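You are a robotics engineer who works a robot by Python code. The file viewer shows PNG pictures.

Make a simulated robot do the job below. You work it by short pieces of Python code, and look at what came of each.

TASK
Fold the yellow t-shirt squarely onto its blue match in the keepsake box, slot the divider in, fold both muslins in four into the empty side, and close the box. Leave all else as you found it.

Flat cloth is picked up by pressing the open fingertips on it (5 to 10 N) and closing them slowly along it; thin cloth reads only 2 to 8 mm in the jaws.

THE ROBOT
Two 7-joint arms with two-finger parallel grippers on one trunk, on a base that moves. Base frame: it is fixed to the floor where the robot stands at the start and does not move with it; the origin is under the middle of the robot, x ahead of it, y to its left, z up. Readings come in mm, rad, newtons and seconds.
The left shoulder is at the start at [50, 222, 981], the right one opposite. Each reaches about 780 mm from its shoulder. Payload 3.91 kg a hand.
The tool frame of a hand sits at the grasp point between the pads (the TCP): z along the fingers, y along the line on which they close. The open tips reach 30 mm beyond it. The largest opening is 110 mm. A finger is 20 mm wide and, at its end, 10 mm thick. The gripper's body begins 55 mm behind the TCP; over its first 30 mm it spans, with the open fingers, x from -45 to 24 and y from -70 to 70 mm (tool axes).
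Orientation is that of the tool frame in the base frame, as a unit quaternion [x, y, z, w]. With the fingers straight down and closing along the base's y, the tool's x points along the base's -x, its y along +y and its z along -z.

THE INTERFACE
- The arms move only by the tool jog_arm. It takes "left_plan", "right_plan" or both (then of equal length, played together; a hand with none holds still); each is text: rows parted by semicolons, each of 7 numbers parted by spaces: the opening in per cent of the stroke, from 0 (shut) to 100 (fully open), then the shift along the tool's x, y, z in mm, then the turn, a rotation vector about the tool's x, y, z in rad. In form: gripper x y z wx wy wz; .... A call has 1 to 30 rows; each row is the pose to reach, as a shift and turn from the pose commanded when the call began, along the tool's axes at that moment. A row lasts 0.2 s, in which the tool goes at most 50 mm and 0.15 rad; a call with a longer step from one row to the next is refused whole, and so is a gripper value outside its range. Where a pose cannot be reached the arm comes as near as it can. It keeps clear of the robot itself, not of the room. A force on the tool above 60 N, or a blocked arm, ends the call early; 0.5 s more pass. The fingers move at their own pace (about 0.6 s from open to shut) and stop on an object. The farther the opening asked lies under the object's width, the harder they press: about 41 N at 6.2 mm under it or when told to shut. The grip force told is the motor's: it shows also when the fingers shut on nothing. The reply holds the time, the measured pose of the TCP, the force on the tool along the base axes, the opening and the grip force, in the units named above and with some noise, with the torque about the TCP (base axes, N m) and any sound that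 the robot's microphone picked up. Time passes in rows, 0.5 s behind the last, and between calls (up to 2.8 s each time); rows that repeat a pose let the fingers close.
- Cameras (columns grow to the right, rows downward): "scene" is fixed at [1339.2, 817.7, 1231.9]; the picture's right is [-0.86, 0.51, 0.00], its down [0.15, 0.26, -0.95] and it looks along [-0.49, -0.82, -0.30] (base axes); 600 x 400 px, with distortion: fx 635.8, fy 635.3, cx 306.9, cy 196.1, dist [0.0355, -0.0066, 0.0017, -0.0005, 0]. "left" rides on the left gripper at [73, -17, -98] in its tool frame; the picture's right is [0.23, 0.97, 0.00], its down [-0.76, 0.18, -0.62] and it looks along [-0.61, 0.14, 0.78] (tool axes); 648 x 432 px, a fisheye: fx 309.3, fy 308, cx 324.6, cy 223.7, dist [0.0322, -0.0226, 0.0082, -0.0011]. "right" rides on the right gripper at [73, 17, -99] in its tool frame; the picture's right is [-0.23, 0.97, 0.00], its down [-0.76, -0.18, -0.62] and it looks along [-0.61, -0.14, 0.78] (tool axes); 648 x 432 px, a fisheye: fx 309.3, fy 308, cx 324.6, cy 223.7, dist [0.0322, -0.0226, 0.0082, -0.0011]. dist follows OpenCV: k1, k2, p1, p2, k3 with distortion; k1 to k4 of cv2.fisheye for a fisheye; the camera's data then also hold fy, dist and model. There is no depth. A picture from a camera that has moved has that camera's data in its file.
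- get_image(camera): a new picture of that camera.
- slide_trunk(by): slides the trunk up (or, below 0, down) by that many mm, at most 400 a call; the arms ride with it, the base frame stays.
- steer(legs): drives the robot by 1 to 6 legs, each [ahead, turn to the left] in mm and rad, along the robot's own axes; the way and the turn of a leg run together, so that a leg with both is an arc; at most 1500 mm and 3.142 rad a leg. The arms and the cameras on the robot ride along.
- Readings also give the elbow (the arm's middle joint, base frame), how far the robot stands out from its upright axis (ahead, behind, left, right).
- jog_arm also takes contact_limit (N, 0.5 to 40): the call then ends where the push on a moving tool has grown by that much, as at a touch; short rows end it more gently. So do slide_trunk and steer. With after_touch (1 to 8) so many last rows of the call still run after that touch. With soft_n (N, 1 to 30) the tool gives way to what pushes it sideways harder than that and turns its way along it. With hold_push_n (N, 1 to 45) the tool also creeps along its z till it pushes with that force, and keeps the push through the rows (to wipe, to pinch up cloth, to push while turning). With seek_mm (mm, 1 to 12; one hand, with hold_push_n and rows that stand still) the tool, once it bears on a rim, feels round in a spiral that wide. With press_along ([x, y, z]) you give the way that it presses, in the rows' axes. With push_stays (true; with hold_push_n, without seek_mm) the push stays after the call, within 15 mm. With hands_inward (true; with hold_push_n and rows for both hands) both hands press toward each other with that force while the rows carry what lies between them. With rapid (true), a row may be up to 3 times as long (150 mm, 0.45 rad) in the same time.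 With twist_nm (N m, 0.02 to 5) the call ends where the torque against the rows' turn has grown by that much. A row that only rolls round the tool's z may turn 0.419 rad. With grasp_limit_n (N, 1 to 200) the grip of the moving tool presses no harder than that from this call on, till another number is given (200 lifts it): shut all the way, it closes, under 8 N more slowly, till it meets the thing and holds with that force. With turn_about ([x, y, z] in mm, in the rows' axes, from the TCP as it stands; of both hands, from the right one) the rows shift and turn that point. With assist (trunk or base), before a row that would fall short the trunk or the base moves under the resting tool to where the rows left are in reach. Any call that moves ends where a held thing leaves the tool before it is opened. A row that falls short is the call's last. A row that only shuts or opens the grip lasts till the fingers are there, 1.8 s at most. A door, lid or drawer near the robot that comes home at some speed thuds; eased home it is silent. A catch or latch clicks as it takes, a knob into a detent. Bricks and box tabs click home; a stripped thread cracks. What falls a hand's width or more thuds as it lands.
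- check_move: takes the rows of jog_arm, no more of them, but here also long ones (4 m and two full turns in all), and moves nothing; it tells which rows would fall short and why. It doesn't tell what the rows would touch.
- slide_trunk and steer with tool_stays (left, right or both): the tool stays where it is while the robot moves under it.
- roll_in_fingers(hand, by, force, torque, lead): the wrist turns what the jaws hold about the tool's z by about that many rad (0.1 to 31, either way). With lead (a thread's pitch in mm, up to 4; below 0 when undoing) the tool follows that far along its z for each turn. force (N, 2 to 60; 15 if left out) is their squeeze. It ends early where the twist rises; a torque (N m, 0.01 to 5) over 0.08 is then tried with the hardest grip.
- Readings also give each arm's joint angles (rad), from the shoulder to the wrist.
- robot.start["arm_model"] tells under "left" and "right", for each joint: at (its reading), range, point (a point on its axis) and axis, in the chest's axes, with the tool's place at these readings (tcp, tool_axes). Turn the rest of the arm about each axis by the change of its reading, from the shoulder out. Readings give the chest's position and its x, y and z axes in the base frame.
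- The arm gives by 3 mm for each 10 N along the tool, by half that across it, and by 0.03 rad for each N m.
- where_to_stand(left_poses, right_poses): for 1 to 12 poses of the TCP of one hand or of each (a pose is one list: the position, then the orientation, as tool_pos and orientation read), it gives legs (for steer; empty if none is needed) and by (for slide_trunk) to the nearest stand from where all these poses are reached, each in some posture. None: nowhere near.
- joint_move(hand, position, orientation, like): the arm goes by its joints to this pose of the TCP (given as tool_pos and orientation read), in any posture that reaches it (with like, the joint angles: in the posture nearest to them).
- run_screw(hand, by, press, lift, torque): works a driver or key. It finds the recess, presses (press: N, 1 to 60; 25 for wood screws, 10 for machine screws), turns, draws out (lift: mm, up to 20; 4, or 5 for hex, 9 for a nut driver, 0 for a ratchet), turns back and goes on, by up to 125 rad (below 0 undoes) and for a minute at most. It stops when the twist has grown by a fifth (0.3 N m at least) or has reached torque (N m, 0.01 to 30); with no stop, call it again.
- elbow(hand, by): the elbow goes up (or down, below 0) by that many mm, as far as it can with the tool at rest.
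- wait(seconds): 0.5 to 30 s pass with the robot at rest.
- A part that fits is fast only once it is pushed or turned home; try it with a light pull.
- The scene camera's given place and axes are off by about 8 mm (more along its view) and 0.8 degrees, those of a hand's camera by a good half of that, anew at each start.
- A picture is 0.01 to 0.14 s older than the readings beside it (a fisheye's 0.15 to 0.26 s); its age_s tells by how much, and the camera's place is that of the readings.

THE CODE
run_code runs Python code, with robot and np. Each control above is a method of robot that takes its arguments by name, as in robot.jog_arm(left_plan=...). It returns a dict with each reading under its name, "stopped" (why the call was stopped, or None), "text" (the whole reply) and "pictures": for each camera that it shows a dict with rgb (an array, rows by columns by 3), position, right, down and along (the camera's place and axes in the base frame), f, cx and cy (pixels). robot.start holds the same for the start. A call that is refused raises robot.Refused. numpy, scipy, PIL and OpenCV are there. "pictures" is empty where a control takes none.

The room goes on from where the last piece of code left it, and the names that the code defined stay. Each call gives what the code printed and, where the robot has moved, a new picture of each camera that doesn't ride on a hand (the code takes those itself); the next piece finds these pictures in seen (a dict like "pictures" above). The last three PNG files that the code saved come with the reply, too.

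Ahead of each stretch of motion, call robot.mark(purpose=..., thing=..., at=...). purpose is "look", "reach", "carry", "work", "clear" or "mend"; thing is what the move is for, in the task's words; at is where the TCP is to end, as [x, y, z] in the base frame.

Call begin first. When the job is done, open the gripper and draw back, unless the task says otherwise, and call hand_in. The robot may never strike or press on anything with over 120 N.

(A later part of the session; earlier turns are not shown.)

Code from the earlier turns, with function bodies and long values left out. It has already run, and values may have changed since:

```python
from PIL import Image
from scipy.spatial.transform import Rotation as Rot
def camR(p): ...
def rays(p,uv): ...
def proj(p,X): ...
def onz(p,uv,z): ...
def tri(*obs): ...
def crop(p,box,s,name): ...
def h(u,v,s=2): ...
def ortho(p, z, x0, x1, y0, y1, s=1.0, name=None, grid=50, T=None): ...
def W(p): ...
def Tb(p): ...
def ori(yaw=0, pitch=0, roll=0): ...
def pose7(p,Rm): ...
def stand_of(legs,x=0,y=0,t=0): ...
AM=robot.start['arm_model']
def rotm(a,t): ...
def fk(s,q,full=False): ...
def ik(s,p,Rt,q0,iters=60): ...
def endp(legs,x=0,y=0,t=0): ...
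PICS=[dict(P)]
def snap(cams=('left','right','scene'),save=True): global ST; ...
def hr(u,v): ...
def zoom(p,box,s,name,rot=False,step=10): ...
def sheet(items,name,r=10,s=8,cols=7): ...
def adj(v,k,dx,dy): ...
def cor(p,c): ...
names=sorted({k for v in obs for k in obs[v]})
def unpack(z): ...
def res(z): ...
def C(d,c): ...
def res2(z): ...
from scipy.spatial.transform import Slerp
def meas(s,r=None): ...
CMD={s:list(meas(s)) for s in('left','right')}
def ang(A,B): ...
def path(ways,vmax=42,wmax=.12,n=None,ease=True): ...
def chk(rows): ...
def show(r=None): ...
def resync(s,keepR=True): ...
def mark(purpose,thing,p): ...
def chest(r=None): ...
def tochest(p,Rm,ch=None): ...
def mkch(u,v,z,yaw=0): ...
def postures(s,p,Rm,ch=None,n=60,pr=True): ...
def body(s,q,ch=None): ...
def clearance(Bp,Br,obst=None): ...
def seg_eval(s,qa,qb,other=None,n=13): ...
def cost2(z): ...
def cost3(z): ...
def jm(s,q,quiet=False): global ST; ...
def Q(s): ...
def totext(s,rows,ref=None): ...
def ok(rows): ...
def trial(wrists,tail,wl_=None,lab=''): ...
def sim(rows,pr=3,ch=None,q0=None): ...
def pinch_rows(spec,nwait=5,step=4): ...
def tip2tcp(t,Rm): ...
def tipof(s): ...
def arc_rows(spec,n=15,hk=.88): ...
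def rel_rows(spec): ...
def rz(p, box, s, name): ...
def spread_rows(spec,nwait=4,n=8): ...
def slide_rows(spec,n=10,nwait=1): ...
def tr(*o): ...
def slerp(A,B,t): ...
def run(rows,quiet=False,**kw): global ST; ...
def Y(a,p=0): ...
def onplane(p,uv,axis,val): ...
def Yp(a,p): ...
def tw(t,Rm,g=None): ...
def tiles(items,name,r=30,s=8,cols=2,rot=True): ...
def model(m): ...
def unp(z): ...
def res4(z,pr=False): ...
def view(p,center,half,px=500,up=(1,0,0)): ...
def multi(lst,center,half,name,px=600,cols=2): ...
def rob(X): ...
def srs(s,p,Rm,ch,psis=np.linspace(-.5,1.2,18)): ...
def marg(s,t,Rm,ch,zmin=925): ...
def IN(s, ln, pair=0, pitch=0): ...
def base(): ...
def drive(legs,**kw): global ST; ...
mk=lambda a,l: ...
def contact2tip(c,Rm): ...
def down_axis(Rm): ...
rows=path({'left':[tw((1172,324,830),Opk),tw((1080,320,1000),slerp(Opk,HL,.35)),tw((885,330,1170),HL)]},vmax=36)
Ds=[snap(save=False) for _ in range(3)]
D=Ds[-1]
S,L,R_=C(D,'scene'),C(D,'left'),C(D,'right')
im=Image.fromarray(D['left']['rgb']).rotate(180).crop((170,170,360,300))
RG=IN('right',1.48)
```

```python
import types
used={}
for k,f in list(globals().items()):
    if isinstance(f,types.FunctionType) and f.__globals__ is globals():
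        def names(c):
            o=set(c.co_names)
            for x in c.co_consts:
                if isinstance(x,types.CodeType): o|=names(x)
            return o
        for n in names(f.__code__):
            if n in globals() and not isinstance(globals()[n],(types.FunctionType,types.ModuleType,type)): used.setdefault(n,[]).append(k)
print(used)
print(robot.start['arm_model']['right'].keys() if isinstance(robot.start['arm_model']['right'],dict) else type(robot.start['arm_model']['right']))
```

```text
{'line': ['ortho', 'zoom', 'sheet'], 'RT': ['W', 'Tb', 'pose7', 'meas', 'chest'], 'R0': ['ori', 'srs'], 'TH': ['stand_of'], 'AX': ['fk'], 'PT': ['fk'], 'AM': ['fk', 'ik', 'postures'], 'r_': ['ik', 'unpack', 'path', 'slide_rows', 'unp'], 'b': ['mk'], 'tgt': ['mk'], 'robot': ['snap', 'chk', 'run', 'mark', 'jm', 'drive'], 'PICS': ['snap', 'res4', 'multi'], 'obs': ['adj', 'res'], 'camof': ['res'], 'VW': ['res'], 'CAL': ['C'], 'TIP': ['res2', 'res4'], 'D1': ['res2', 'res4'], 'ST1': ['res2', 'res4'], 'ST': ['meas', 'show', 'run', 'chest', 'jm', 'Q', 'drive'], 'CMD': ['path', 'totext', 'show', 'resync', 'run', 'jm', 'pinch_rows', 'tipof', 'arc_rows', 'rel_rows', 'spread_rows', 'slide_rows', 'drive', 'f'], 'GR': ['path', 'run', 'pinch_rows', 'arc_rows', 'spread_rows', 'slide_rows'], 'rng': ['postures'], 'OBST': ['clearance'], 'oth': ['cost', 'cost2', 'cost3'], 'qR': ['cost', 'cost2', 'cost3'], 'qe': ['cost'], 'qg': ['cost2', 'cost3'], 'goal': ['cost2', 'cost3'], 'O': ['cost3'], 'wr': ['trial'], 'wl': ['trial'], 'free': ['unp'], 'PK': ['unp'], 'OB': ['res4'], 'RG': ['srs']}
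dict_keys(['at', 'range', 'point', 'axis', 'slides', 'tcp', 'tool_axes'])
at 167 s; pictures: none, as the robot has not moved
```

```python
RG={s:np.array(AM[s]['range']) for s in ('left','right')}
OGR=IN('right',1.48)
print(tipof('right'), marg('right',(921,325,950),OGR,chest()))
rows=path({'right':[tw((921,245,952),OGR,38)]},vmax=40)
if ok(rows):
    mark('reach','green muslin',rows['right'][-1][0]); run(rows)
    D=snap(); ob=multi([(38,'right'),(len(PICS)-1,'right')],(915,305,945),70,'a.png',px=600,cols=2)
```

```text
[ 880.  110. 1050.] 0.7830408454308553
check 6 rows: every row is in reach
left  pos [ 875.9  347.1 1188.8] err [ 0.6  0.2 -4. ] aerr 0.002 F [0.5 2.9 0.8] grip 1.7 5.9N elbow [ 626.  537. 1130.] q [2.236, 0.714, -1.375, 1.169, -0.92, 1.691, -1.035]
right pos [921.6 215.4 953.5] err [ 0.6  0.3 -1.2] aerr 0.000 F [ 0.2 -0.  -2.2] grip 38.6 0.2N elbow [ 791. -230.  950.] q [1.436, 0.62, -1.422, 1.674, -0.499, 0.44, -1.176]
stopped: None | chest [444. 109. 981.] | time_s: 169.2 / right joints allow a turn about the tool's z of: [5.411, -2.269]
pics 39
at 169 s; pictures: scene, left.png, right.png, a.png
```

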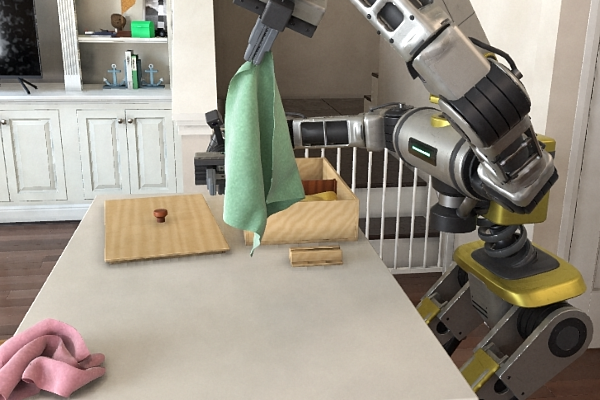

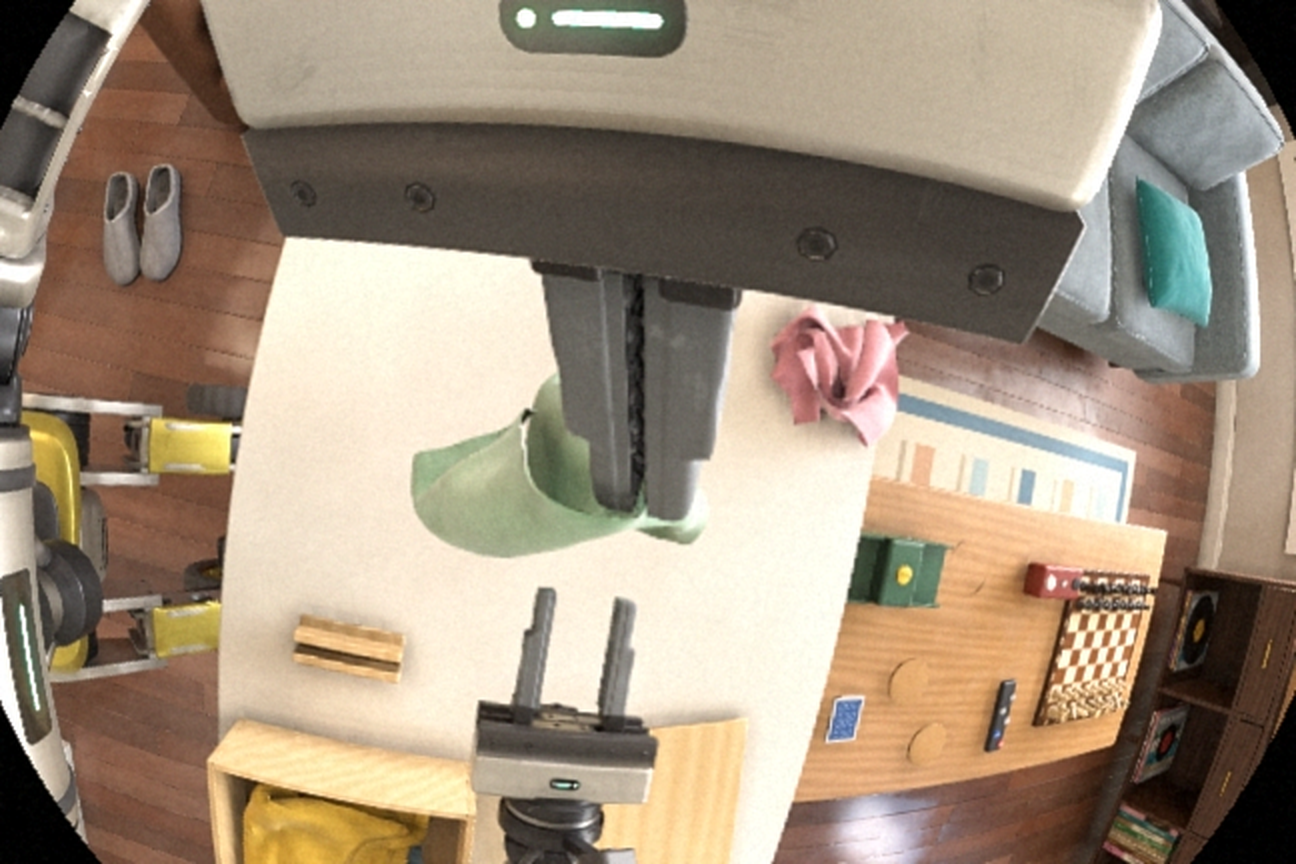

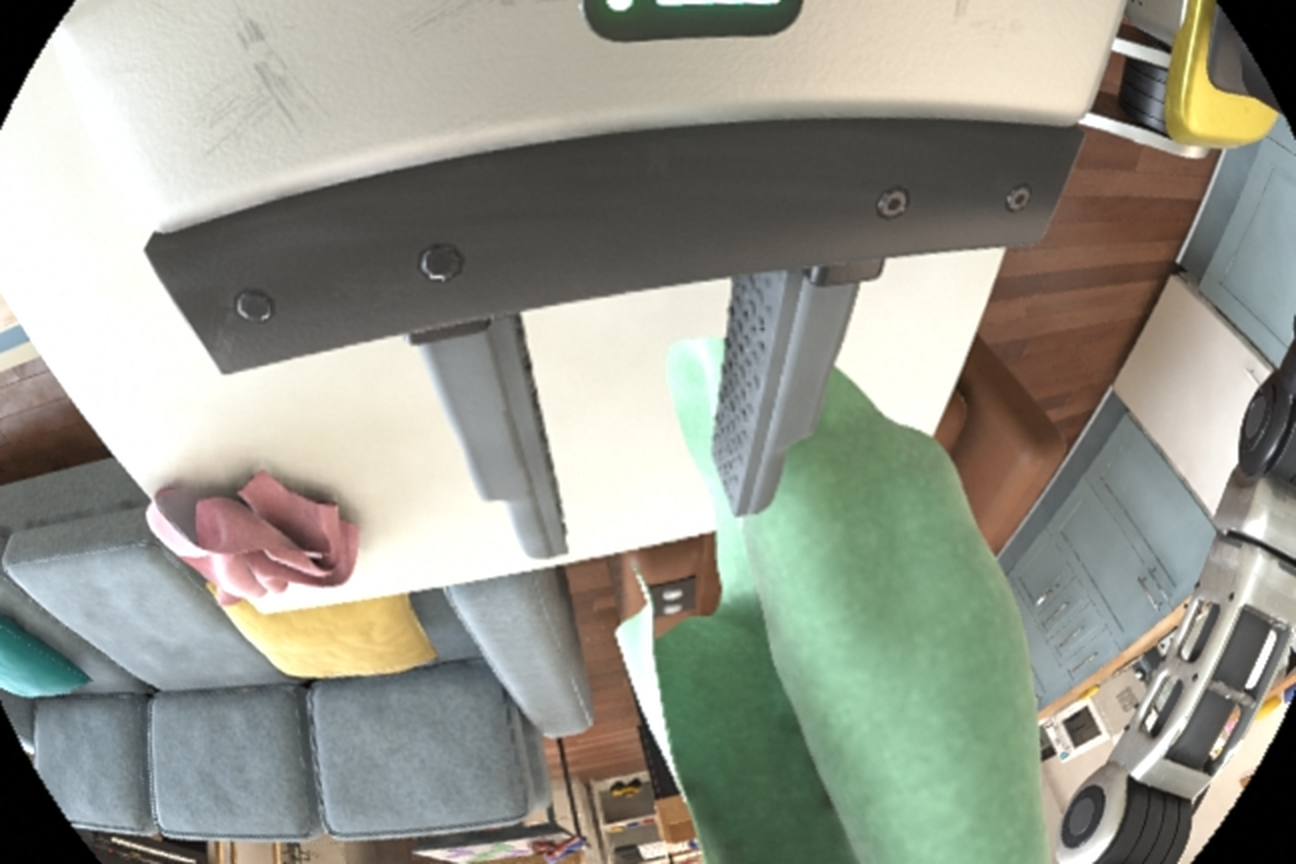

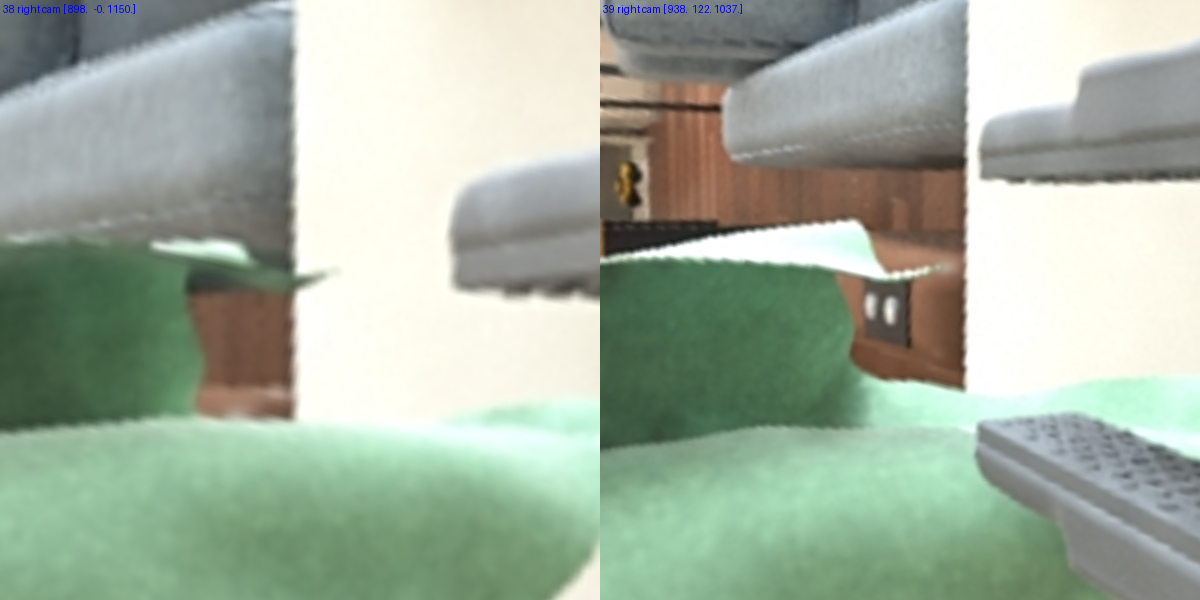

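```python
D=snap(save=False); i=len(PICS)-1
ob=multi([(38,'right'),(i,'right')],(918,305,945),45,'a.png',px=700,cols=2)
S,L,R_=C(D,'scene'),C(D,'left'),C(D,'right')
print('A tip',tr((S,(270,52)),(L,hr(527,411))))
```

```text
pics 40
A tip (array([ 857.4,  341.5, 1174.1]), [4.7, 4.7])
at 169 s; pictures: a.png
```

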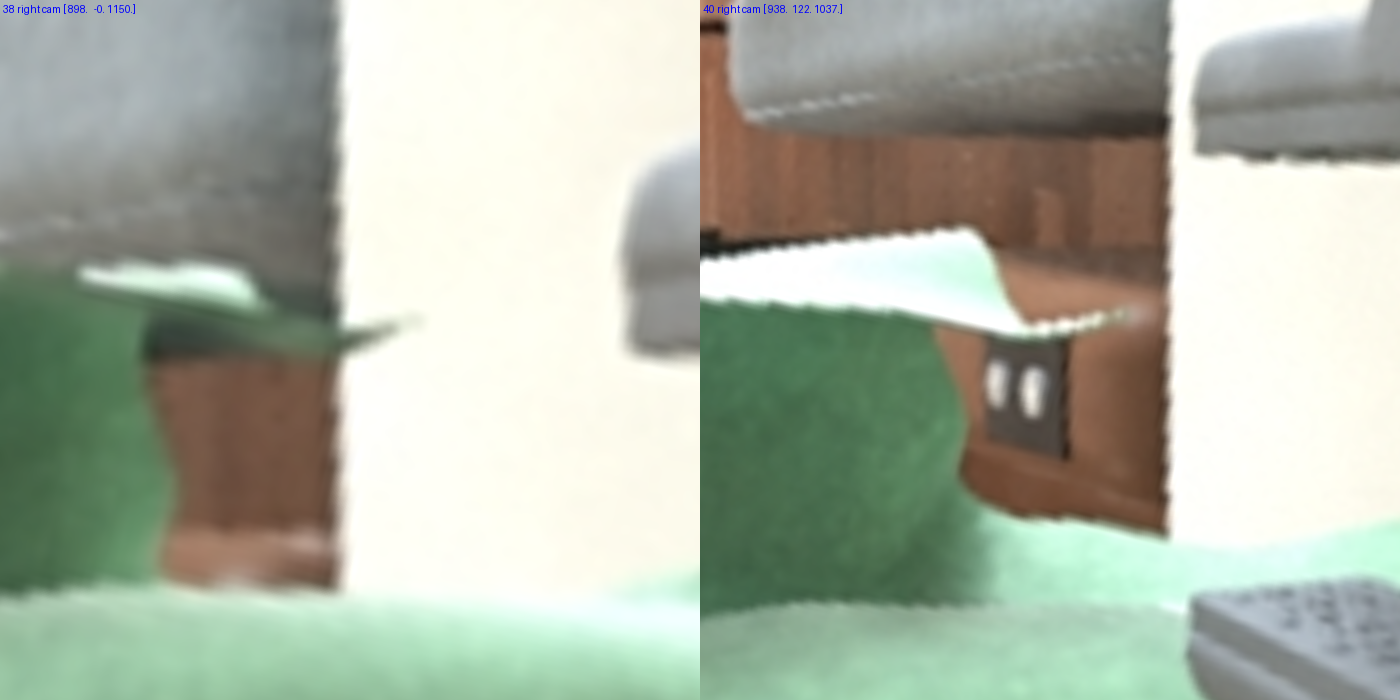

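```python
print('D',tr(ob(425,318),ob(1145,312)))
print('bend',tr(ob(340,348),ob(1030,333)))
print('bulge',tr(ob(235,270),ob(972,230)))
print('inner',tr(ob(145,325),ob(935,330)))
for v in (290,300,310,320):
    p,uv=ob(1145,312); X=onplane(p,[uv],1,v)[0]; print(v,X.round(1),np.linalg.norm(X-[885,330,1166]).round(), proj(S,W(X)).round())
```

```text
D (array([922.5, 309.5, 929. ]), [0.8, 0.8])
bend (array([919.1, 308.2, 945.3]), [1.1, 1.1])
bulge (array([931.9, 346.7, 937. ]), [0.5, 0.5])
inner (array([920.4, 346.9, 947.2]), [4.5, 4.5])
290 [923.7 290.  939.6] 233.0 [[228. 203.]]
300 [922.8 300.  933.8] 237.0 [[229. 208.]]
310 [921.9 310.  928. ] 242.0 [[230. 214.]]
320 [921.1 320.  922.2] 247.0 [[230. 219.]]
at 169 s; pictures: none, as the robot has not moved
```

```python
rows=path({'right':[tw((922,285,946),OGR,32),tw((922.5,328,944),OGR,32)]},vmax=24)
p=rows['right'][-1][0]
rows['right']+=[(p,OGR,20),(p,OGR,0),(p,OGR,0)]
if ok(rows):
    mark('reach','green muslin',p); run(rows)
    D=snap(); zoom(D['scene'],(170,35,330,275),4,'a.png')
```

```text
check 8 rows: every row is in reach
left  pos [ 876.1  347.3 1188.7] err [ 0.7  0.3 -4.1] aerr 0.004 F [0.5 2.7 0.9] grip 1.7 6.1N elbow [ 626.  537. 1130.] q [2.236, 0.714, -1.374, 1.169, -0.92, 1.691, -1.035]
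right pos [922.7 298.3 945.5] err [ 0.2  0.2 -1.2] aerr 0.008 F [ 0.9 -1.4 -1.8] grip 1.7 40.6N elbow [ 813. -157.  949.] q [1.45, 0.365, -1.463, 1.496, -0.541, 0.358, -1.147]
stopped: None | chest [444. 109. 981.] | time_s: 171.6 / right joints allow a turn about the tool's z of: [5.411, -2.269]
pics 41
at 172 s; pictures: scene, left.png, right.png, a.png
```

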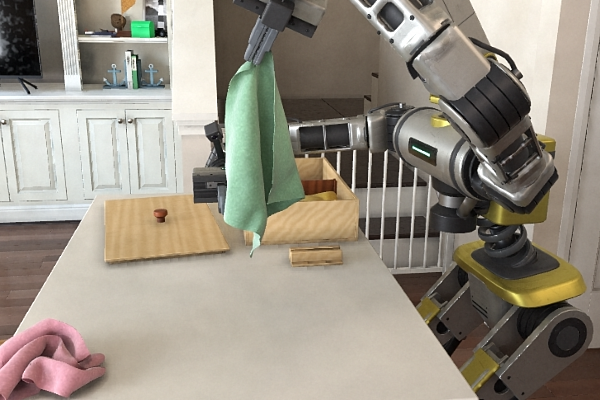

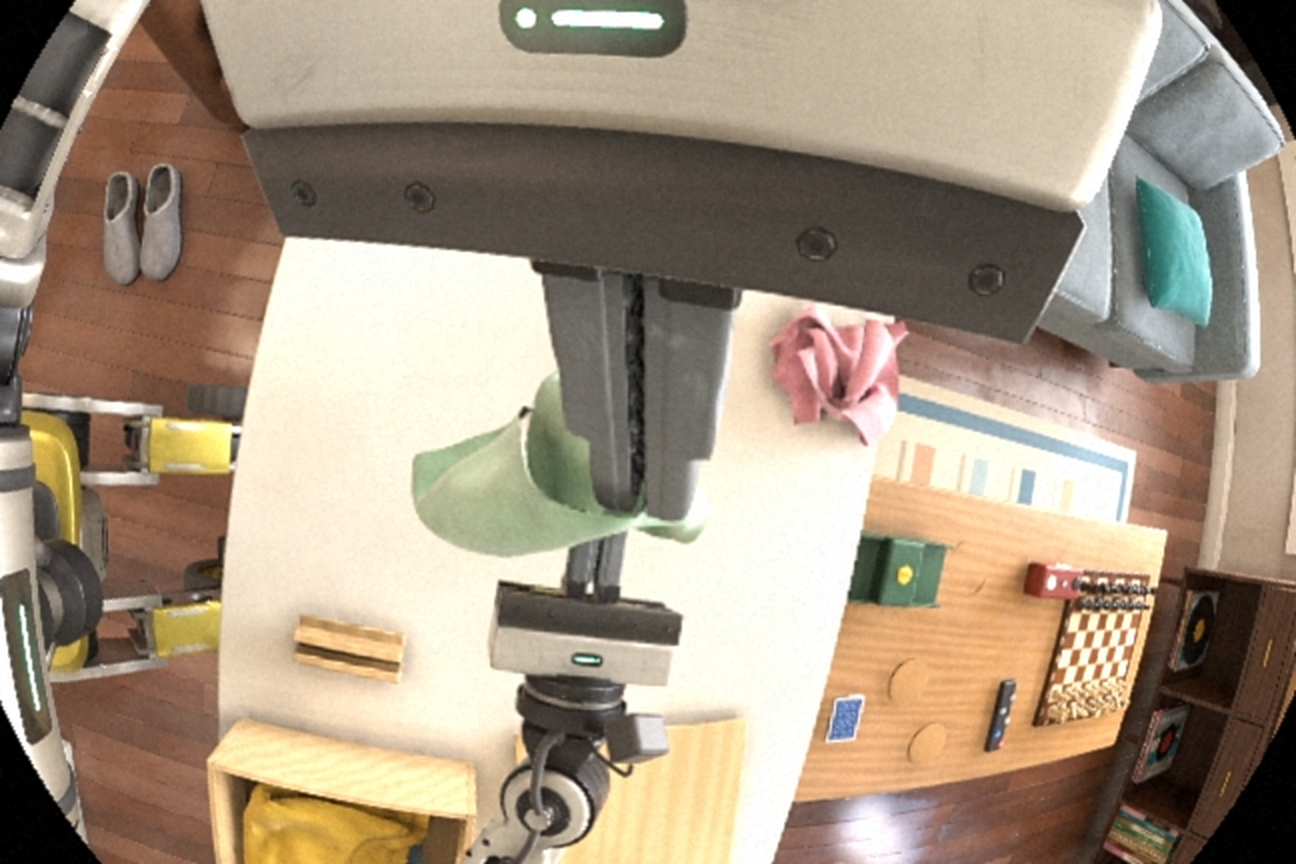

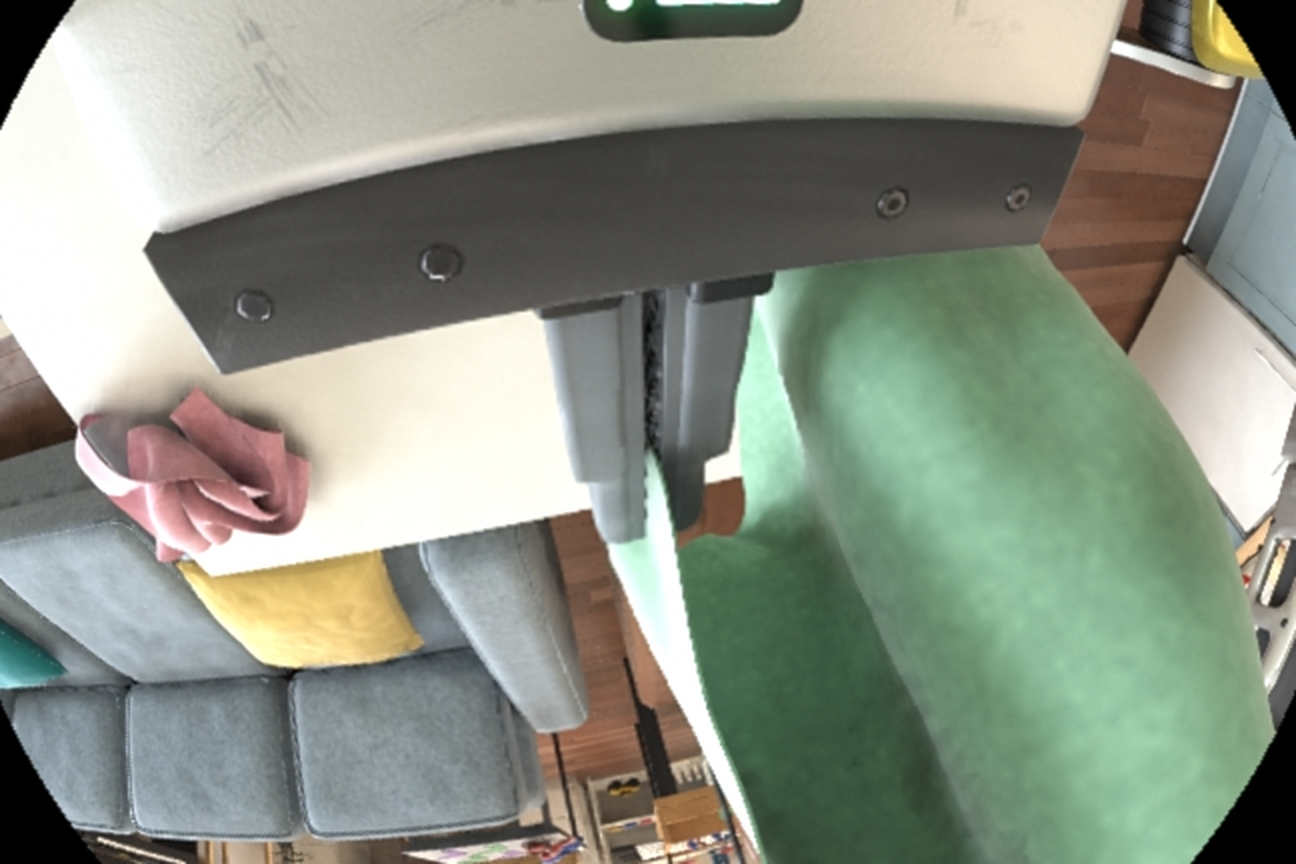

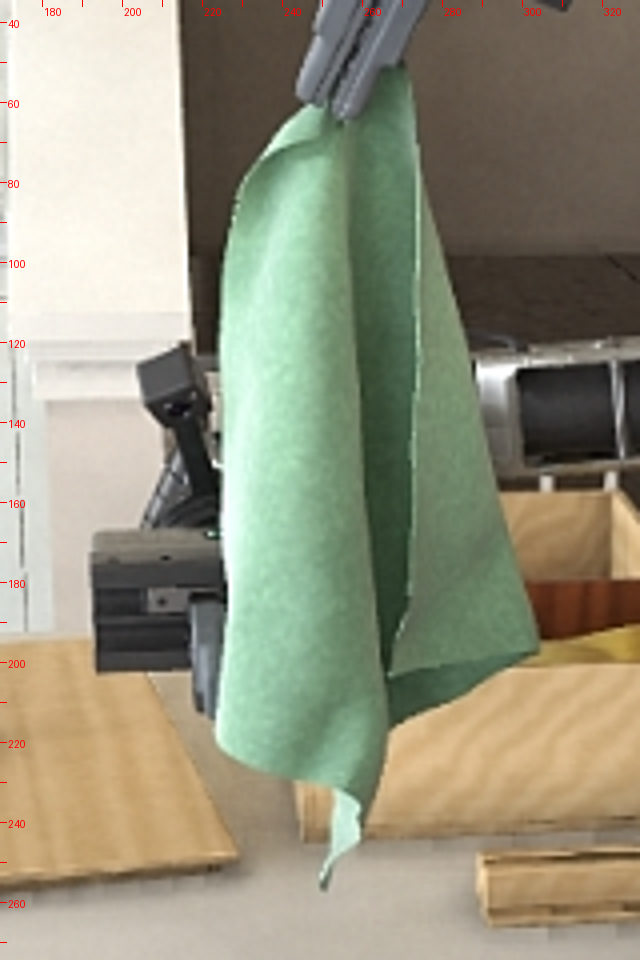

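```python
show(); ch=chest()
for (u,z) in [(740,1060),(780,1060),(820,1060),(800,950),(900,900),(960,850),(860,900),(760,800),(720,770)]:
    print(u,z,'L',[round(float(marg('left',(u,430,z),ori(0,pt,-.1),ch)),2) for pt in (0,.3,.6)],'R',[round(float(marg('right',(u,205,z),IN('right',ln,0,pt),ch)),2) for ln,pt in ((.3,0),(.3,.3),(.3,.6),(.6,0),(.6,.3),(.6,.6))])
```

```text
left  pos [ 876.1  347.3 1188.7] err [ 0.7  0.3 -4.1] aerr 0.004 F [0.5 2.7 0.9] grip 1.7 6.1N elbow [ 626.  537. 1130.] q [2.236, 0.714, -1.374, 1.169, -0.92, 1.691, -1.035]
right pos [922.7 298.3 945.5] err [ 0.2  0.2 -1.2] aerr 0.008 F [ 0.9 -1.4 -1.8] grip 1.7 40.6N elbow [ 813. -157.  949.] q [1.45, 0.365, -1.463, 1.496, -0.541, 0.358, -1.147]
stopped: None | chest [444. 109. 981.] | time_s: 171.6 / right joints allow a turn about the tool's z of: [5.411, -2.269]
740 1060 L [0.1, 0.15, 0.26] R [0.54, 0.52, 0.48, 0.68, 0.53, 0.38]
780 1060 L [0.16, 0.21, 0.34] R [0.53, 0.56, 0.52, 0.75, 0.62, 0.45]
820 1060 L [0.19, 0.28, 0.41] R [0.52, 0.57, 0.58, 0.73, 0.73, 0.53]
800 950 L [0.34, 0.46, 0.24] R [0.71, 0.6, 0.41, 0.59, 0.41, 0.24]
900 900 L [0.32, 0.48, 0.49] R [0.66, 0.72, 0.6, 0.87, 0.67, 0.47]
960 850 L [0.23, 0.4, 0.61] R [0.6, 0.69, 0.73, 0.8, 0.88, 0.67]
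860 900 L [0.38, 0.54, 0.34] R [0.7, 0.68, 0.48, 0.73, 0.53, 0.34]
760 800 L [0.38, 0.15, -0.06] R [0.49, 0.32, 0.21, 0.32, 0.16, 0.05]
720 770 L [0.23, 0.01, -0.16] R [0.37, 0.24, 0.16, 0.21, 0.08, -0.0]
at 172 s; pictures: none, as the robot has not moved
```

```python
def stretch_rows(mid1,sep,OL1,OR1,n=16,vec1=None):
    a,b=tipof('left'),tipof('right'); m0=(a+b)/2; d0=b-a; d1=np.array([0,-1.,0]) if vec1 is None else np.array(vec1,float)/np.linalg.norm(vec1)
    l0=np.linalg.norm(d0); e0=d0/l0; ax=np.cross(e0,d1); an=np.arctan2(np.linalg.norm(ax),e0@d1); ax/=np.linalg.norm(ax)
    w=np.ones(n); w[0]=.55; w[-1]=.3; w[-2]=.65; T=np.cumsum(w)/w.sum(); out={'left':[],'right':[]}
    for t in T:
        e=Rot.from_rotvec(ax*an*t).apply(e0); l=l0+(sep-l0)*t-12*np.sin(np.pi*t); m=m0+(np.array(mid1,float)-m0)*t
        out['left'].append(tw(m-e*l/2,slerp(CMD['left'][1],OL1,t),0)); out['right'].append(tw(m+e*l/2,slerp(CMD['right'][1],OR1,t),0))
    return out
OL1=ori(0,.35,-.1); OR1=IN('right',.3,0,.3)
rows=stretch_rows((800,320,1065),220,OL1,OR1,n=17)
print([round(ang(a[1],b[1]),3) for a,b in zip(rows['left'][:-1],rows['left'][1:])][3], [round(float(np.linalg.norm(a[0]-b[0]))) for a,b in zip(rows['right'][:-1],rows['right'][1:])])
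sim(rows,4)
if ok(rows):
    mark('work','green muslin',rows['left'][-1][0]); run(rows)
```

```text
Traceback (most recent call last):
  File "code91", line 10, in <module>
    rows=stretch_rows((800,320,1065),220,OL1,OR1,n=17)
  File "code91", line 7, in stretch_rows
    out['left'].append(tw(m-e*l/2,slerp(CMD['left'][1],OL1,t),0)); out['right'].append(tw(m+e*l/2,slerp(CMD['right'][1],OR1,t),0))
                                  ~~~~~^^^^^^^^^^^^^^^^^^^^^^
  File "code43", line 4, in slerp
    def slerp(A,B,t): return Slerp([0,1],Rot.from_matrix([A,B]))(t).as_matrix()
                             ~~~~~~~~~~~~~~~~~~~~~~~~~~~~~~~~~~~^^^
ValueError: Interpolation times must be within the range [0, 1], both inclusive.
at 172 s; pictures: none, as the robot has not moved
```

```python
D=snap(); zoom(D['scene'],(200,20,420,320),4,'a.png')
```

```text
pics 42
at 172 s; pictures: left.png, right.png, a.png
```

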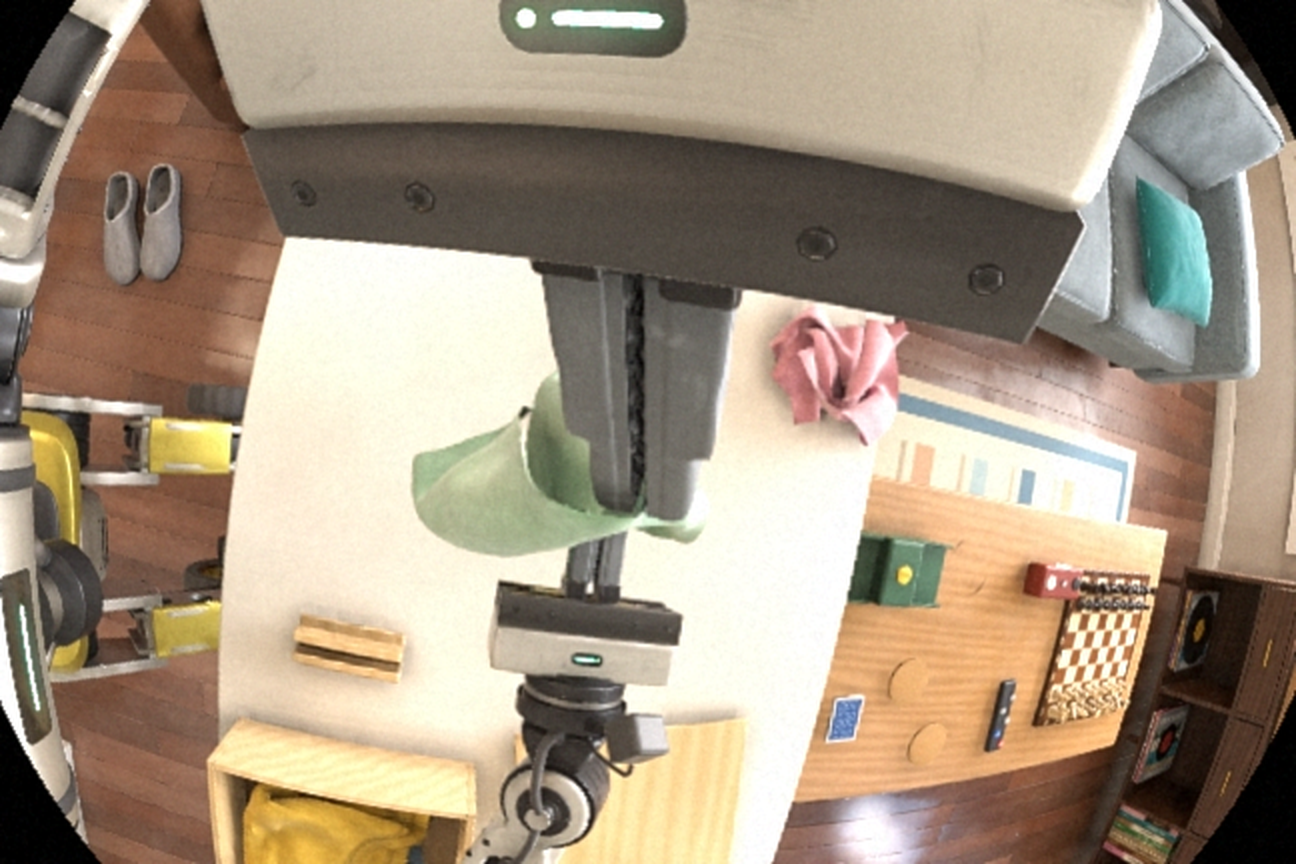

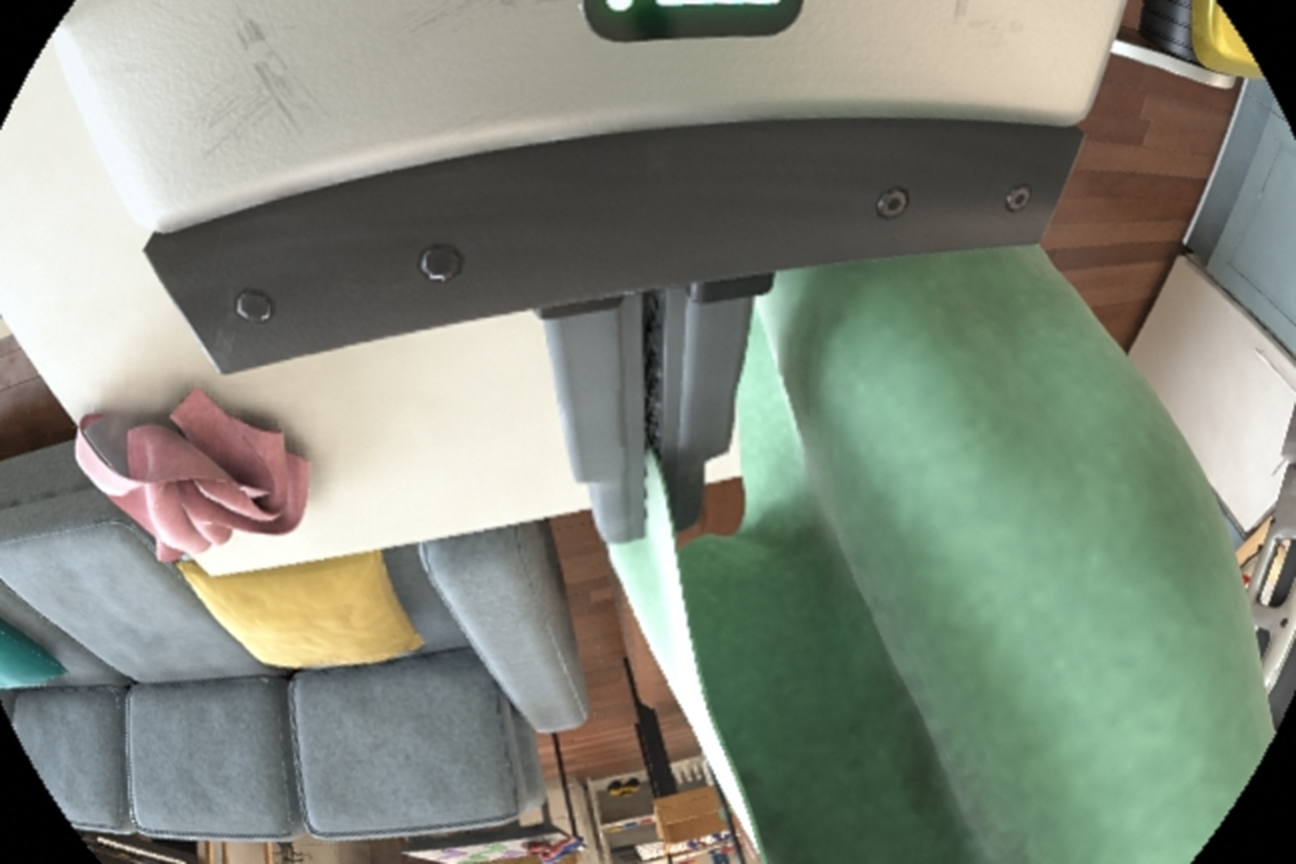

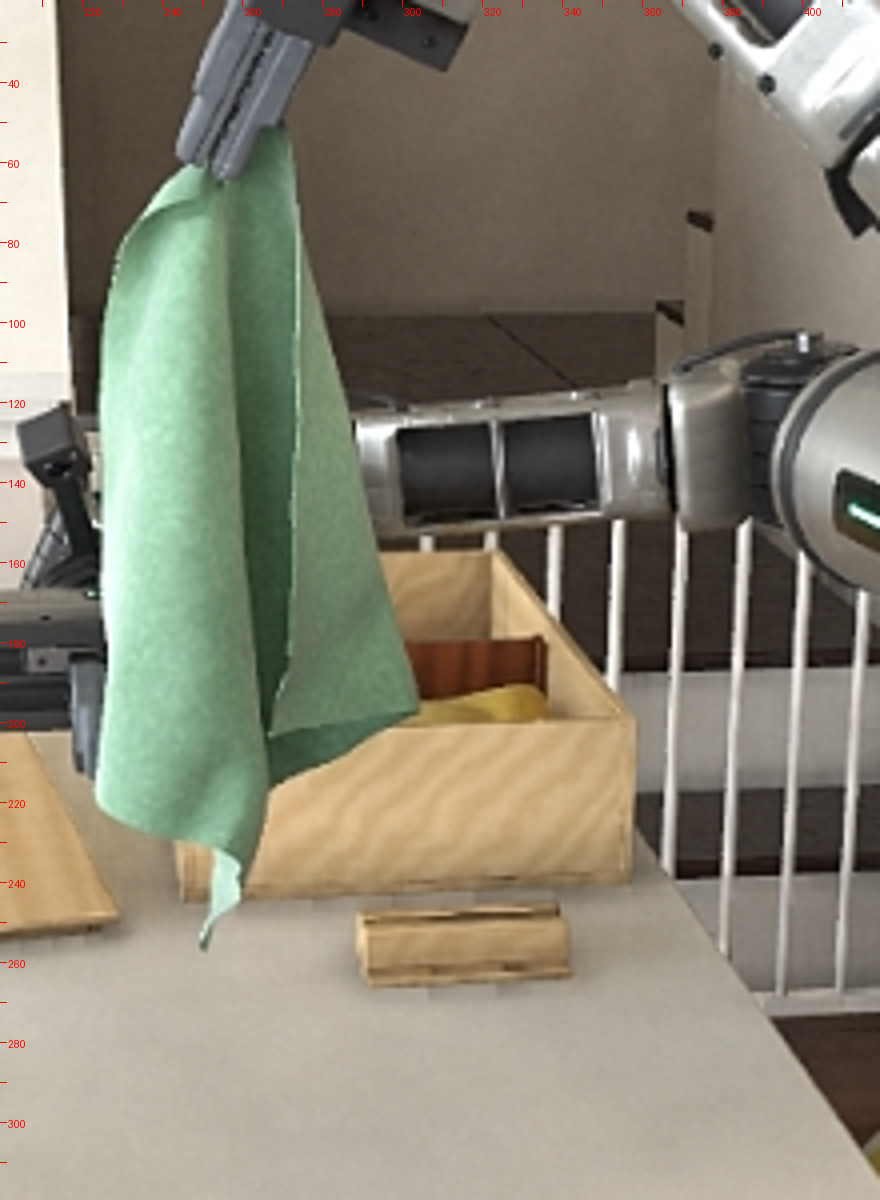

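```python
def slerp(A,B,t): return Slerp([0,1],Rot.from_matrix([A,B]))(np.clip(t,0,1)).as_matrix()
rows=stretch_rows((800,320,1065),220,OL1,OR1,n=17)
print(round(ang(rows['left'][5][1],rows['left'][6][1]),3), [round(float(np.linalg.norm(a[0]-b[0]))) for a,b in zip(rows['right'][:-1],rows['right'][1:])])
sim(rows,4)
if ok(rows):
    mark('work','green muslin',rows['left'][-1][0]); run(rows)
    D=snap(); zoom(D['scene'],(200,20,420,320),4,'a.png')
```

```text
0.102 [15, 15, 15, 15, 15, 15, 15, 15, 15, 15, 15, 15, 15, 15, 10, 5]
left 0 [ 872.  353. 1192.] [ 2.25  0.71 -1.37  1.14 -0.93  1.73 -1.09] elbow [ 626.  535. 1133.] 0 0.0
left 4 [ 850.  389. 1181.] [ 2.26  0.75 -1.35  1.15 -0.99  1.9  -1.5 ] elbow [ 618.  543. 1131.] 0 0.0
left 8 [ 828.  415. 1156.] [ 2.24  0.83 -1.34  1.3  -1.07  1.98 -1.86] elbow [ 604.  561. 1118.] 0 0.0
left 12 [ 806.  430. 1123.] [ 2.23  0.95 -1.34  1.54 -1.15  1.97 -2.19] elbow [ 582.  583. 1100.] 0 0.0
left 16 [ 790.  433. 1093.] [ 2.2   1.05 -1.32  1.75 -1.21  1.93 -2.4 ] elbow [ 564.  598. 1081.] 0 0.0
right 0 [918. 292. 949.] [ 1.52  0.39 -1.52  1.54 -0.55  0.33 -1.09] elbow [ 813. -166.  967.] 0 0.0
right 4 [887. 250. 976.] [ 2.04  0.47 -1.91  1.76 -0.59  0.31 -0.74] elbow [ 781. -192. 1099.] 0 0.0
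right 8 [ 853.  221. 1014.] [ 2.45  0.4  -2.09  1.82 -0.59  0.51 -0.51] elbow [ 718. -182. 1191.] 0 0.0
right 12 [ 818.  204. 1058.] [ 2.7   0.28 -2.09  1.74 -0.55  0.85 -0.4 ] elbow [ 660. -155. 1240.] 0 0.0
right 16 [ 792.  201. 1092.] [ 2.82  0.15 -2.06  1.6  -0.52  1.14 -0.38] elbow [ 626. -121. 1260.] 0 0.0
check 17 rows: every row is in reach
left  pos [ 790.1  433.4 1089.6] err [ 0.4  0.6 -3.4] aerr 0.006 F [0.5 1.3 0.2] grip 2.0 5.9N elbow [ 553.  600. 1089.] q [2.295, 1.066, -1.459, 1.759, -1.176, 1.876, -2.426]
right pos [ 792.   201.7 1092. ] err [ 0.4  0.5 -0.4] aerr 0.003 F [1.4 0.6 1.3] grip 1.7 41.0N elbow [ 655. -130. 1246.] q [2.709, 0.201, -1.918, 1.593, -0.682, 1.211, -0.269]
stopped: None | chest [444. 109. 981.] | time_s: 175.5 / left joints allow a turn about the tool's z of: [0.524, -5.585] / right joints allow a turn about the tool's z of: [3.491, -2.967]
pics 43
at 177 s; pictures: scene, left.png, right.png, a.png
```

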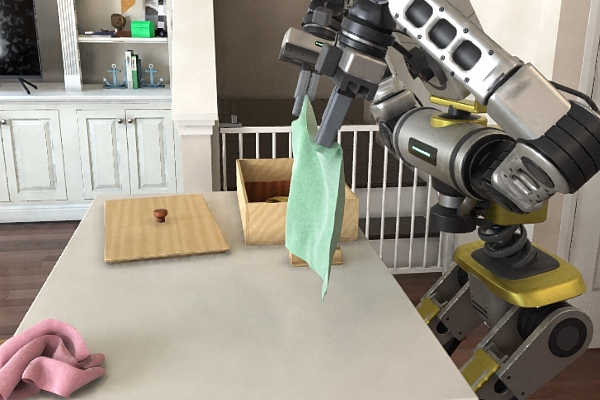

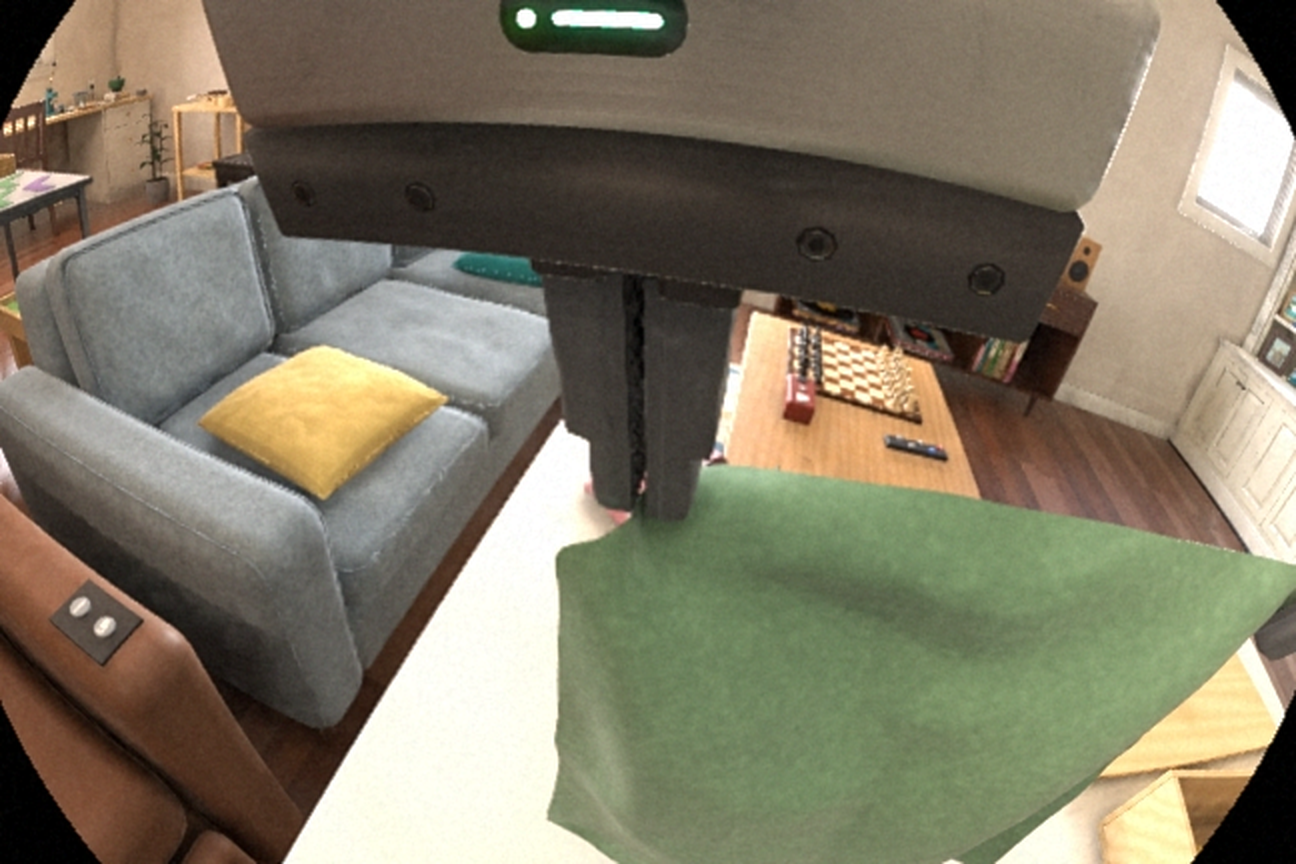

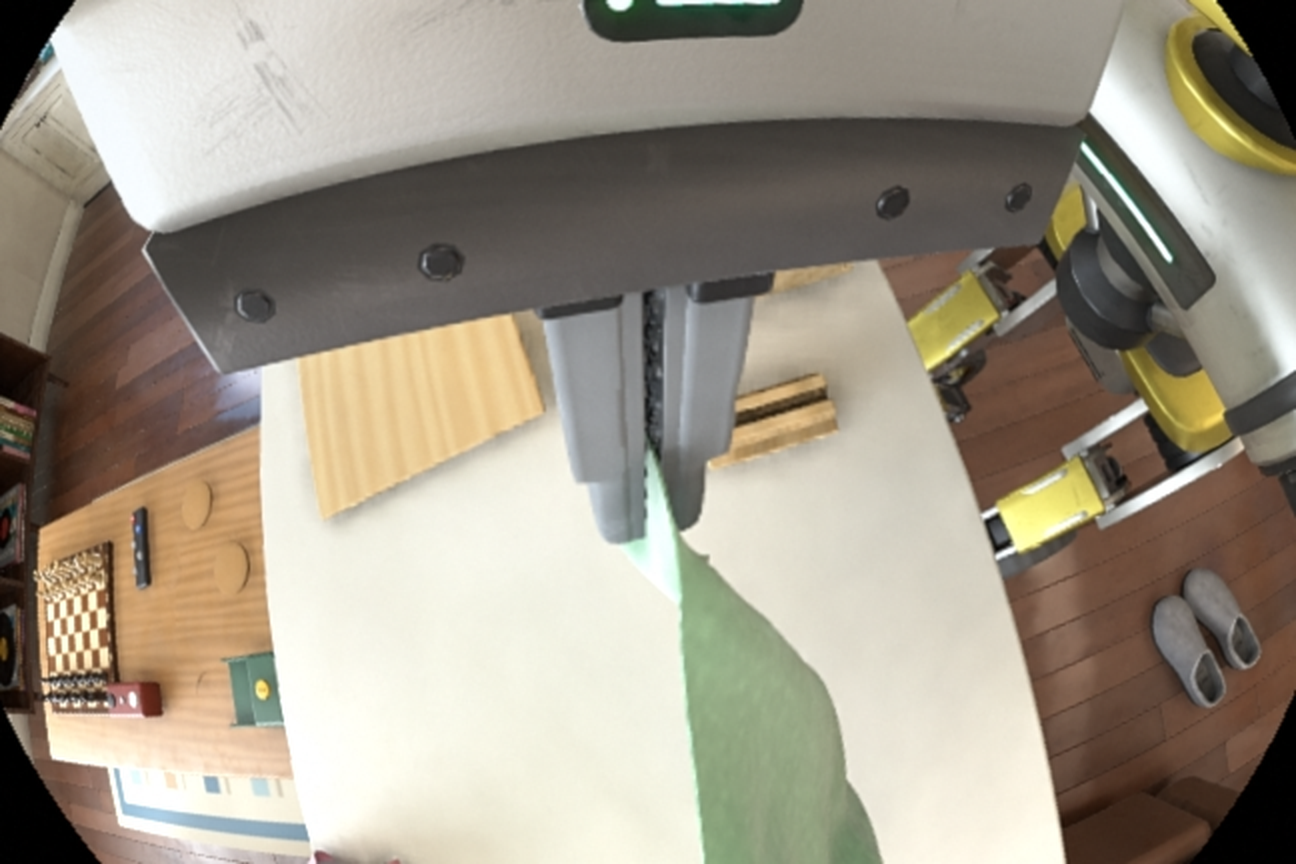

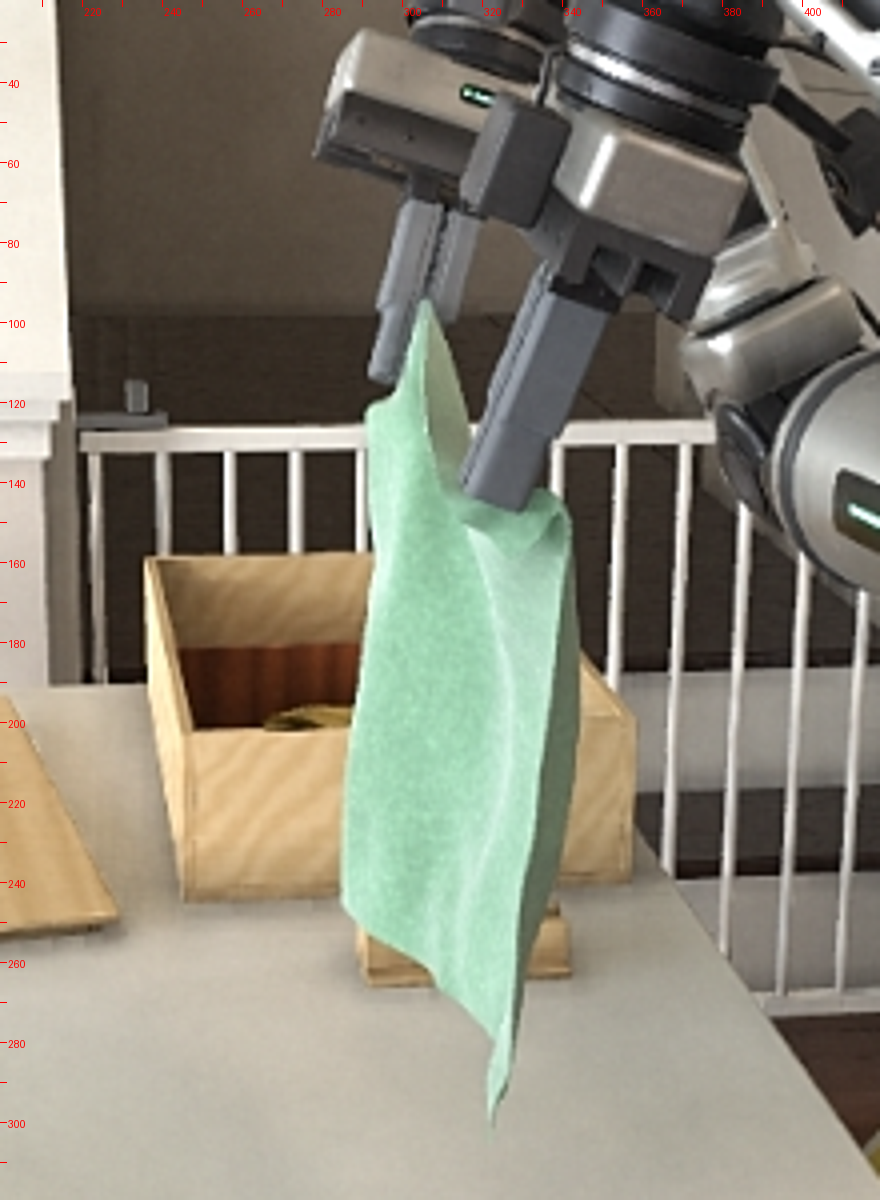

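```python
D=snap(); S,L,R_=C(D,'scene'),C(D,'left'),C(D,'right')
zoom(D['scene'],(260,80,370,310),5,'a.png')
print(tipof('left'),tipof('right'))
```

```text
pics 44
[ 800.  430. 1065.] [ 800.  210. 1065.]
at 177 s; pictures: left.png, right.png, a.png
```

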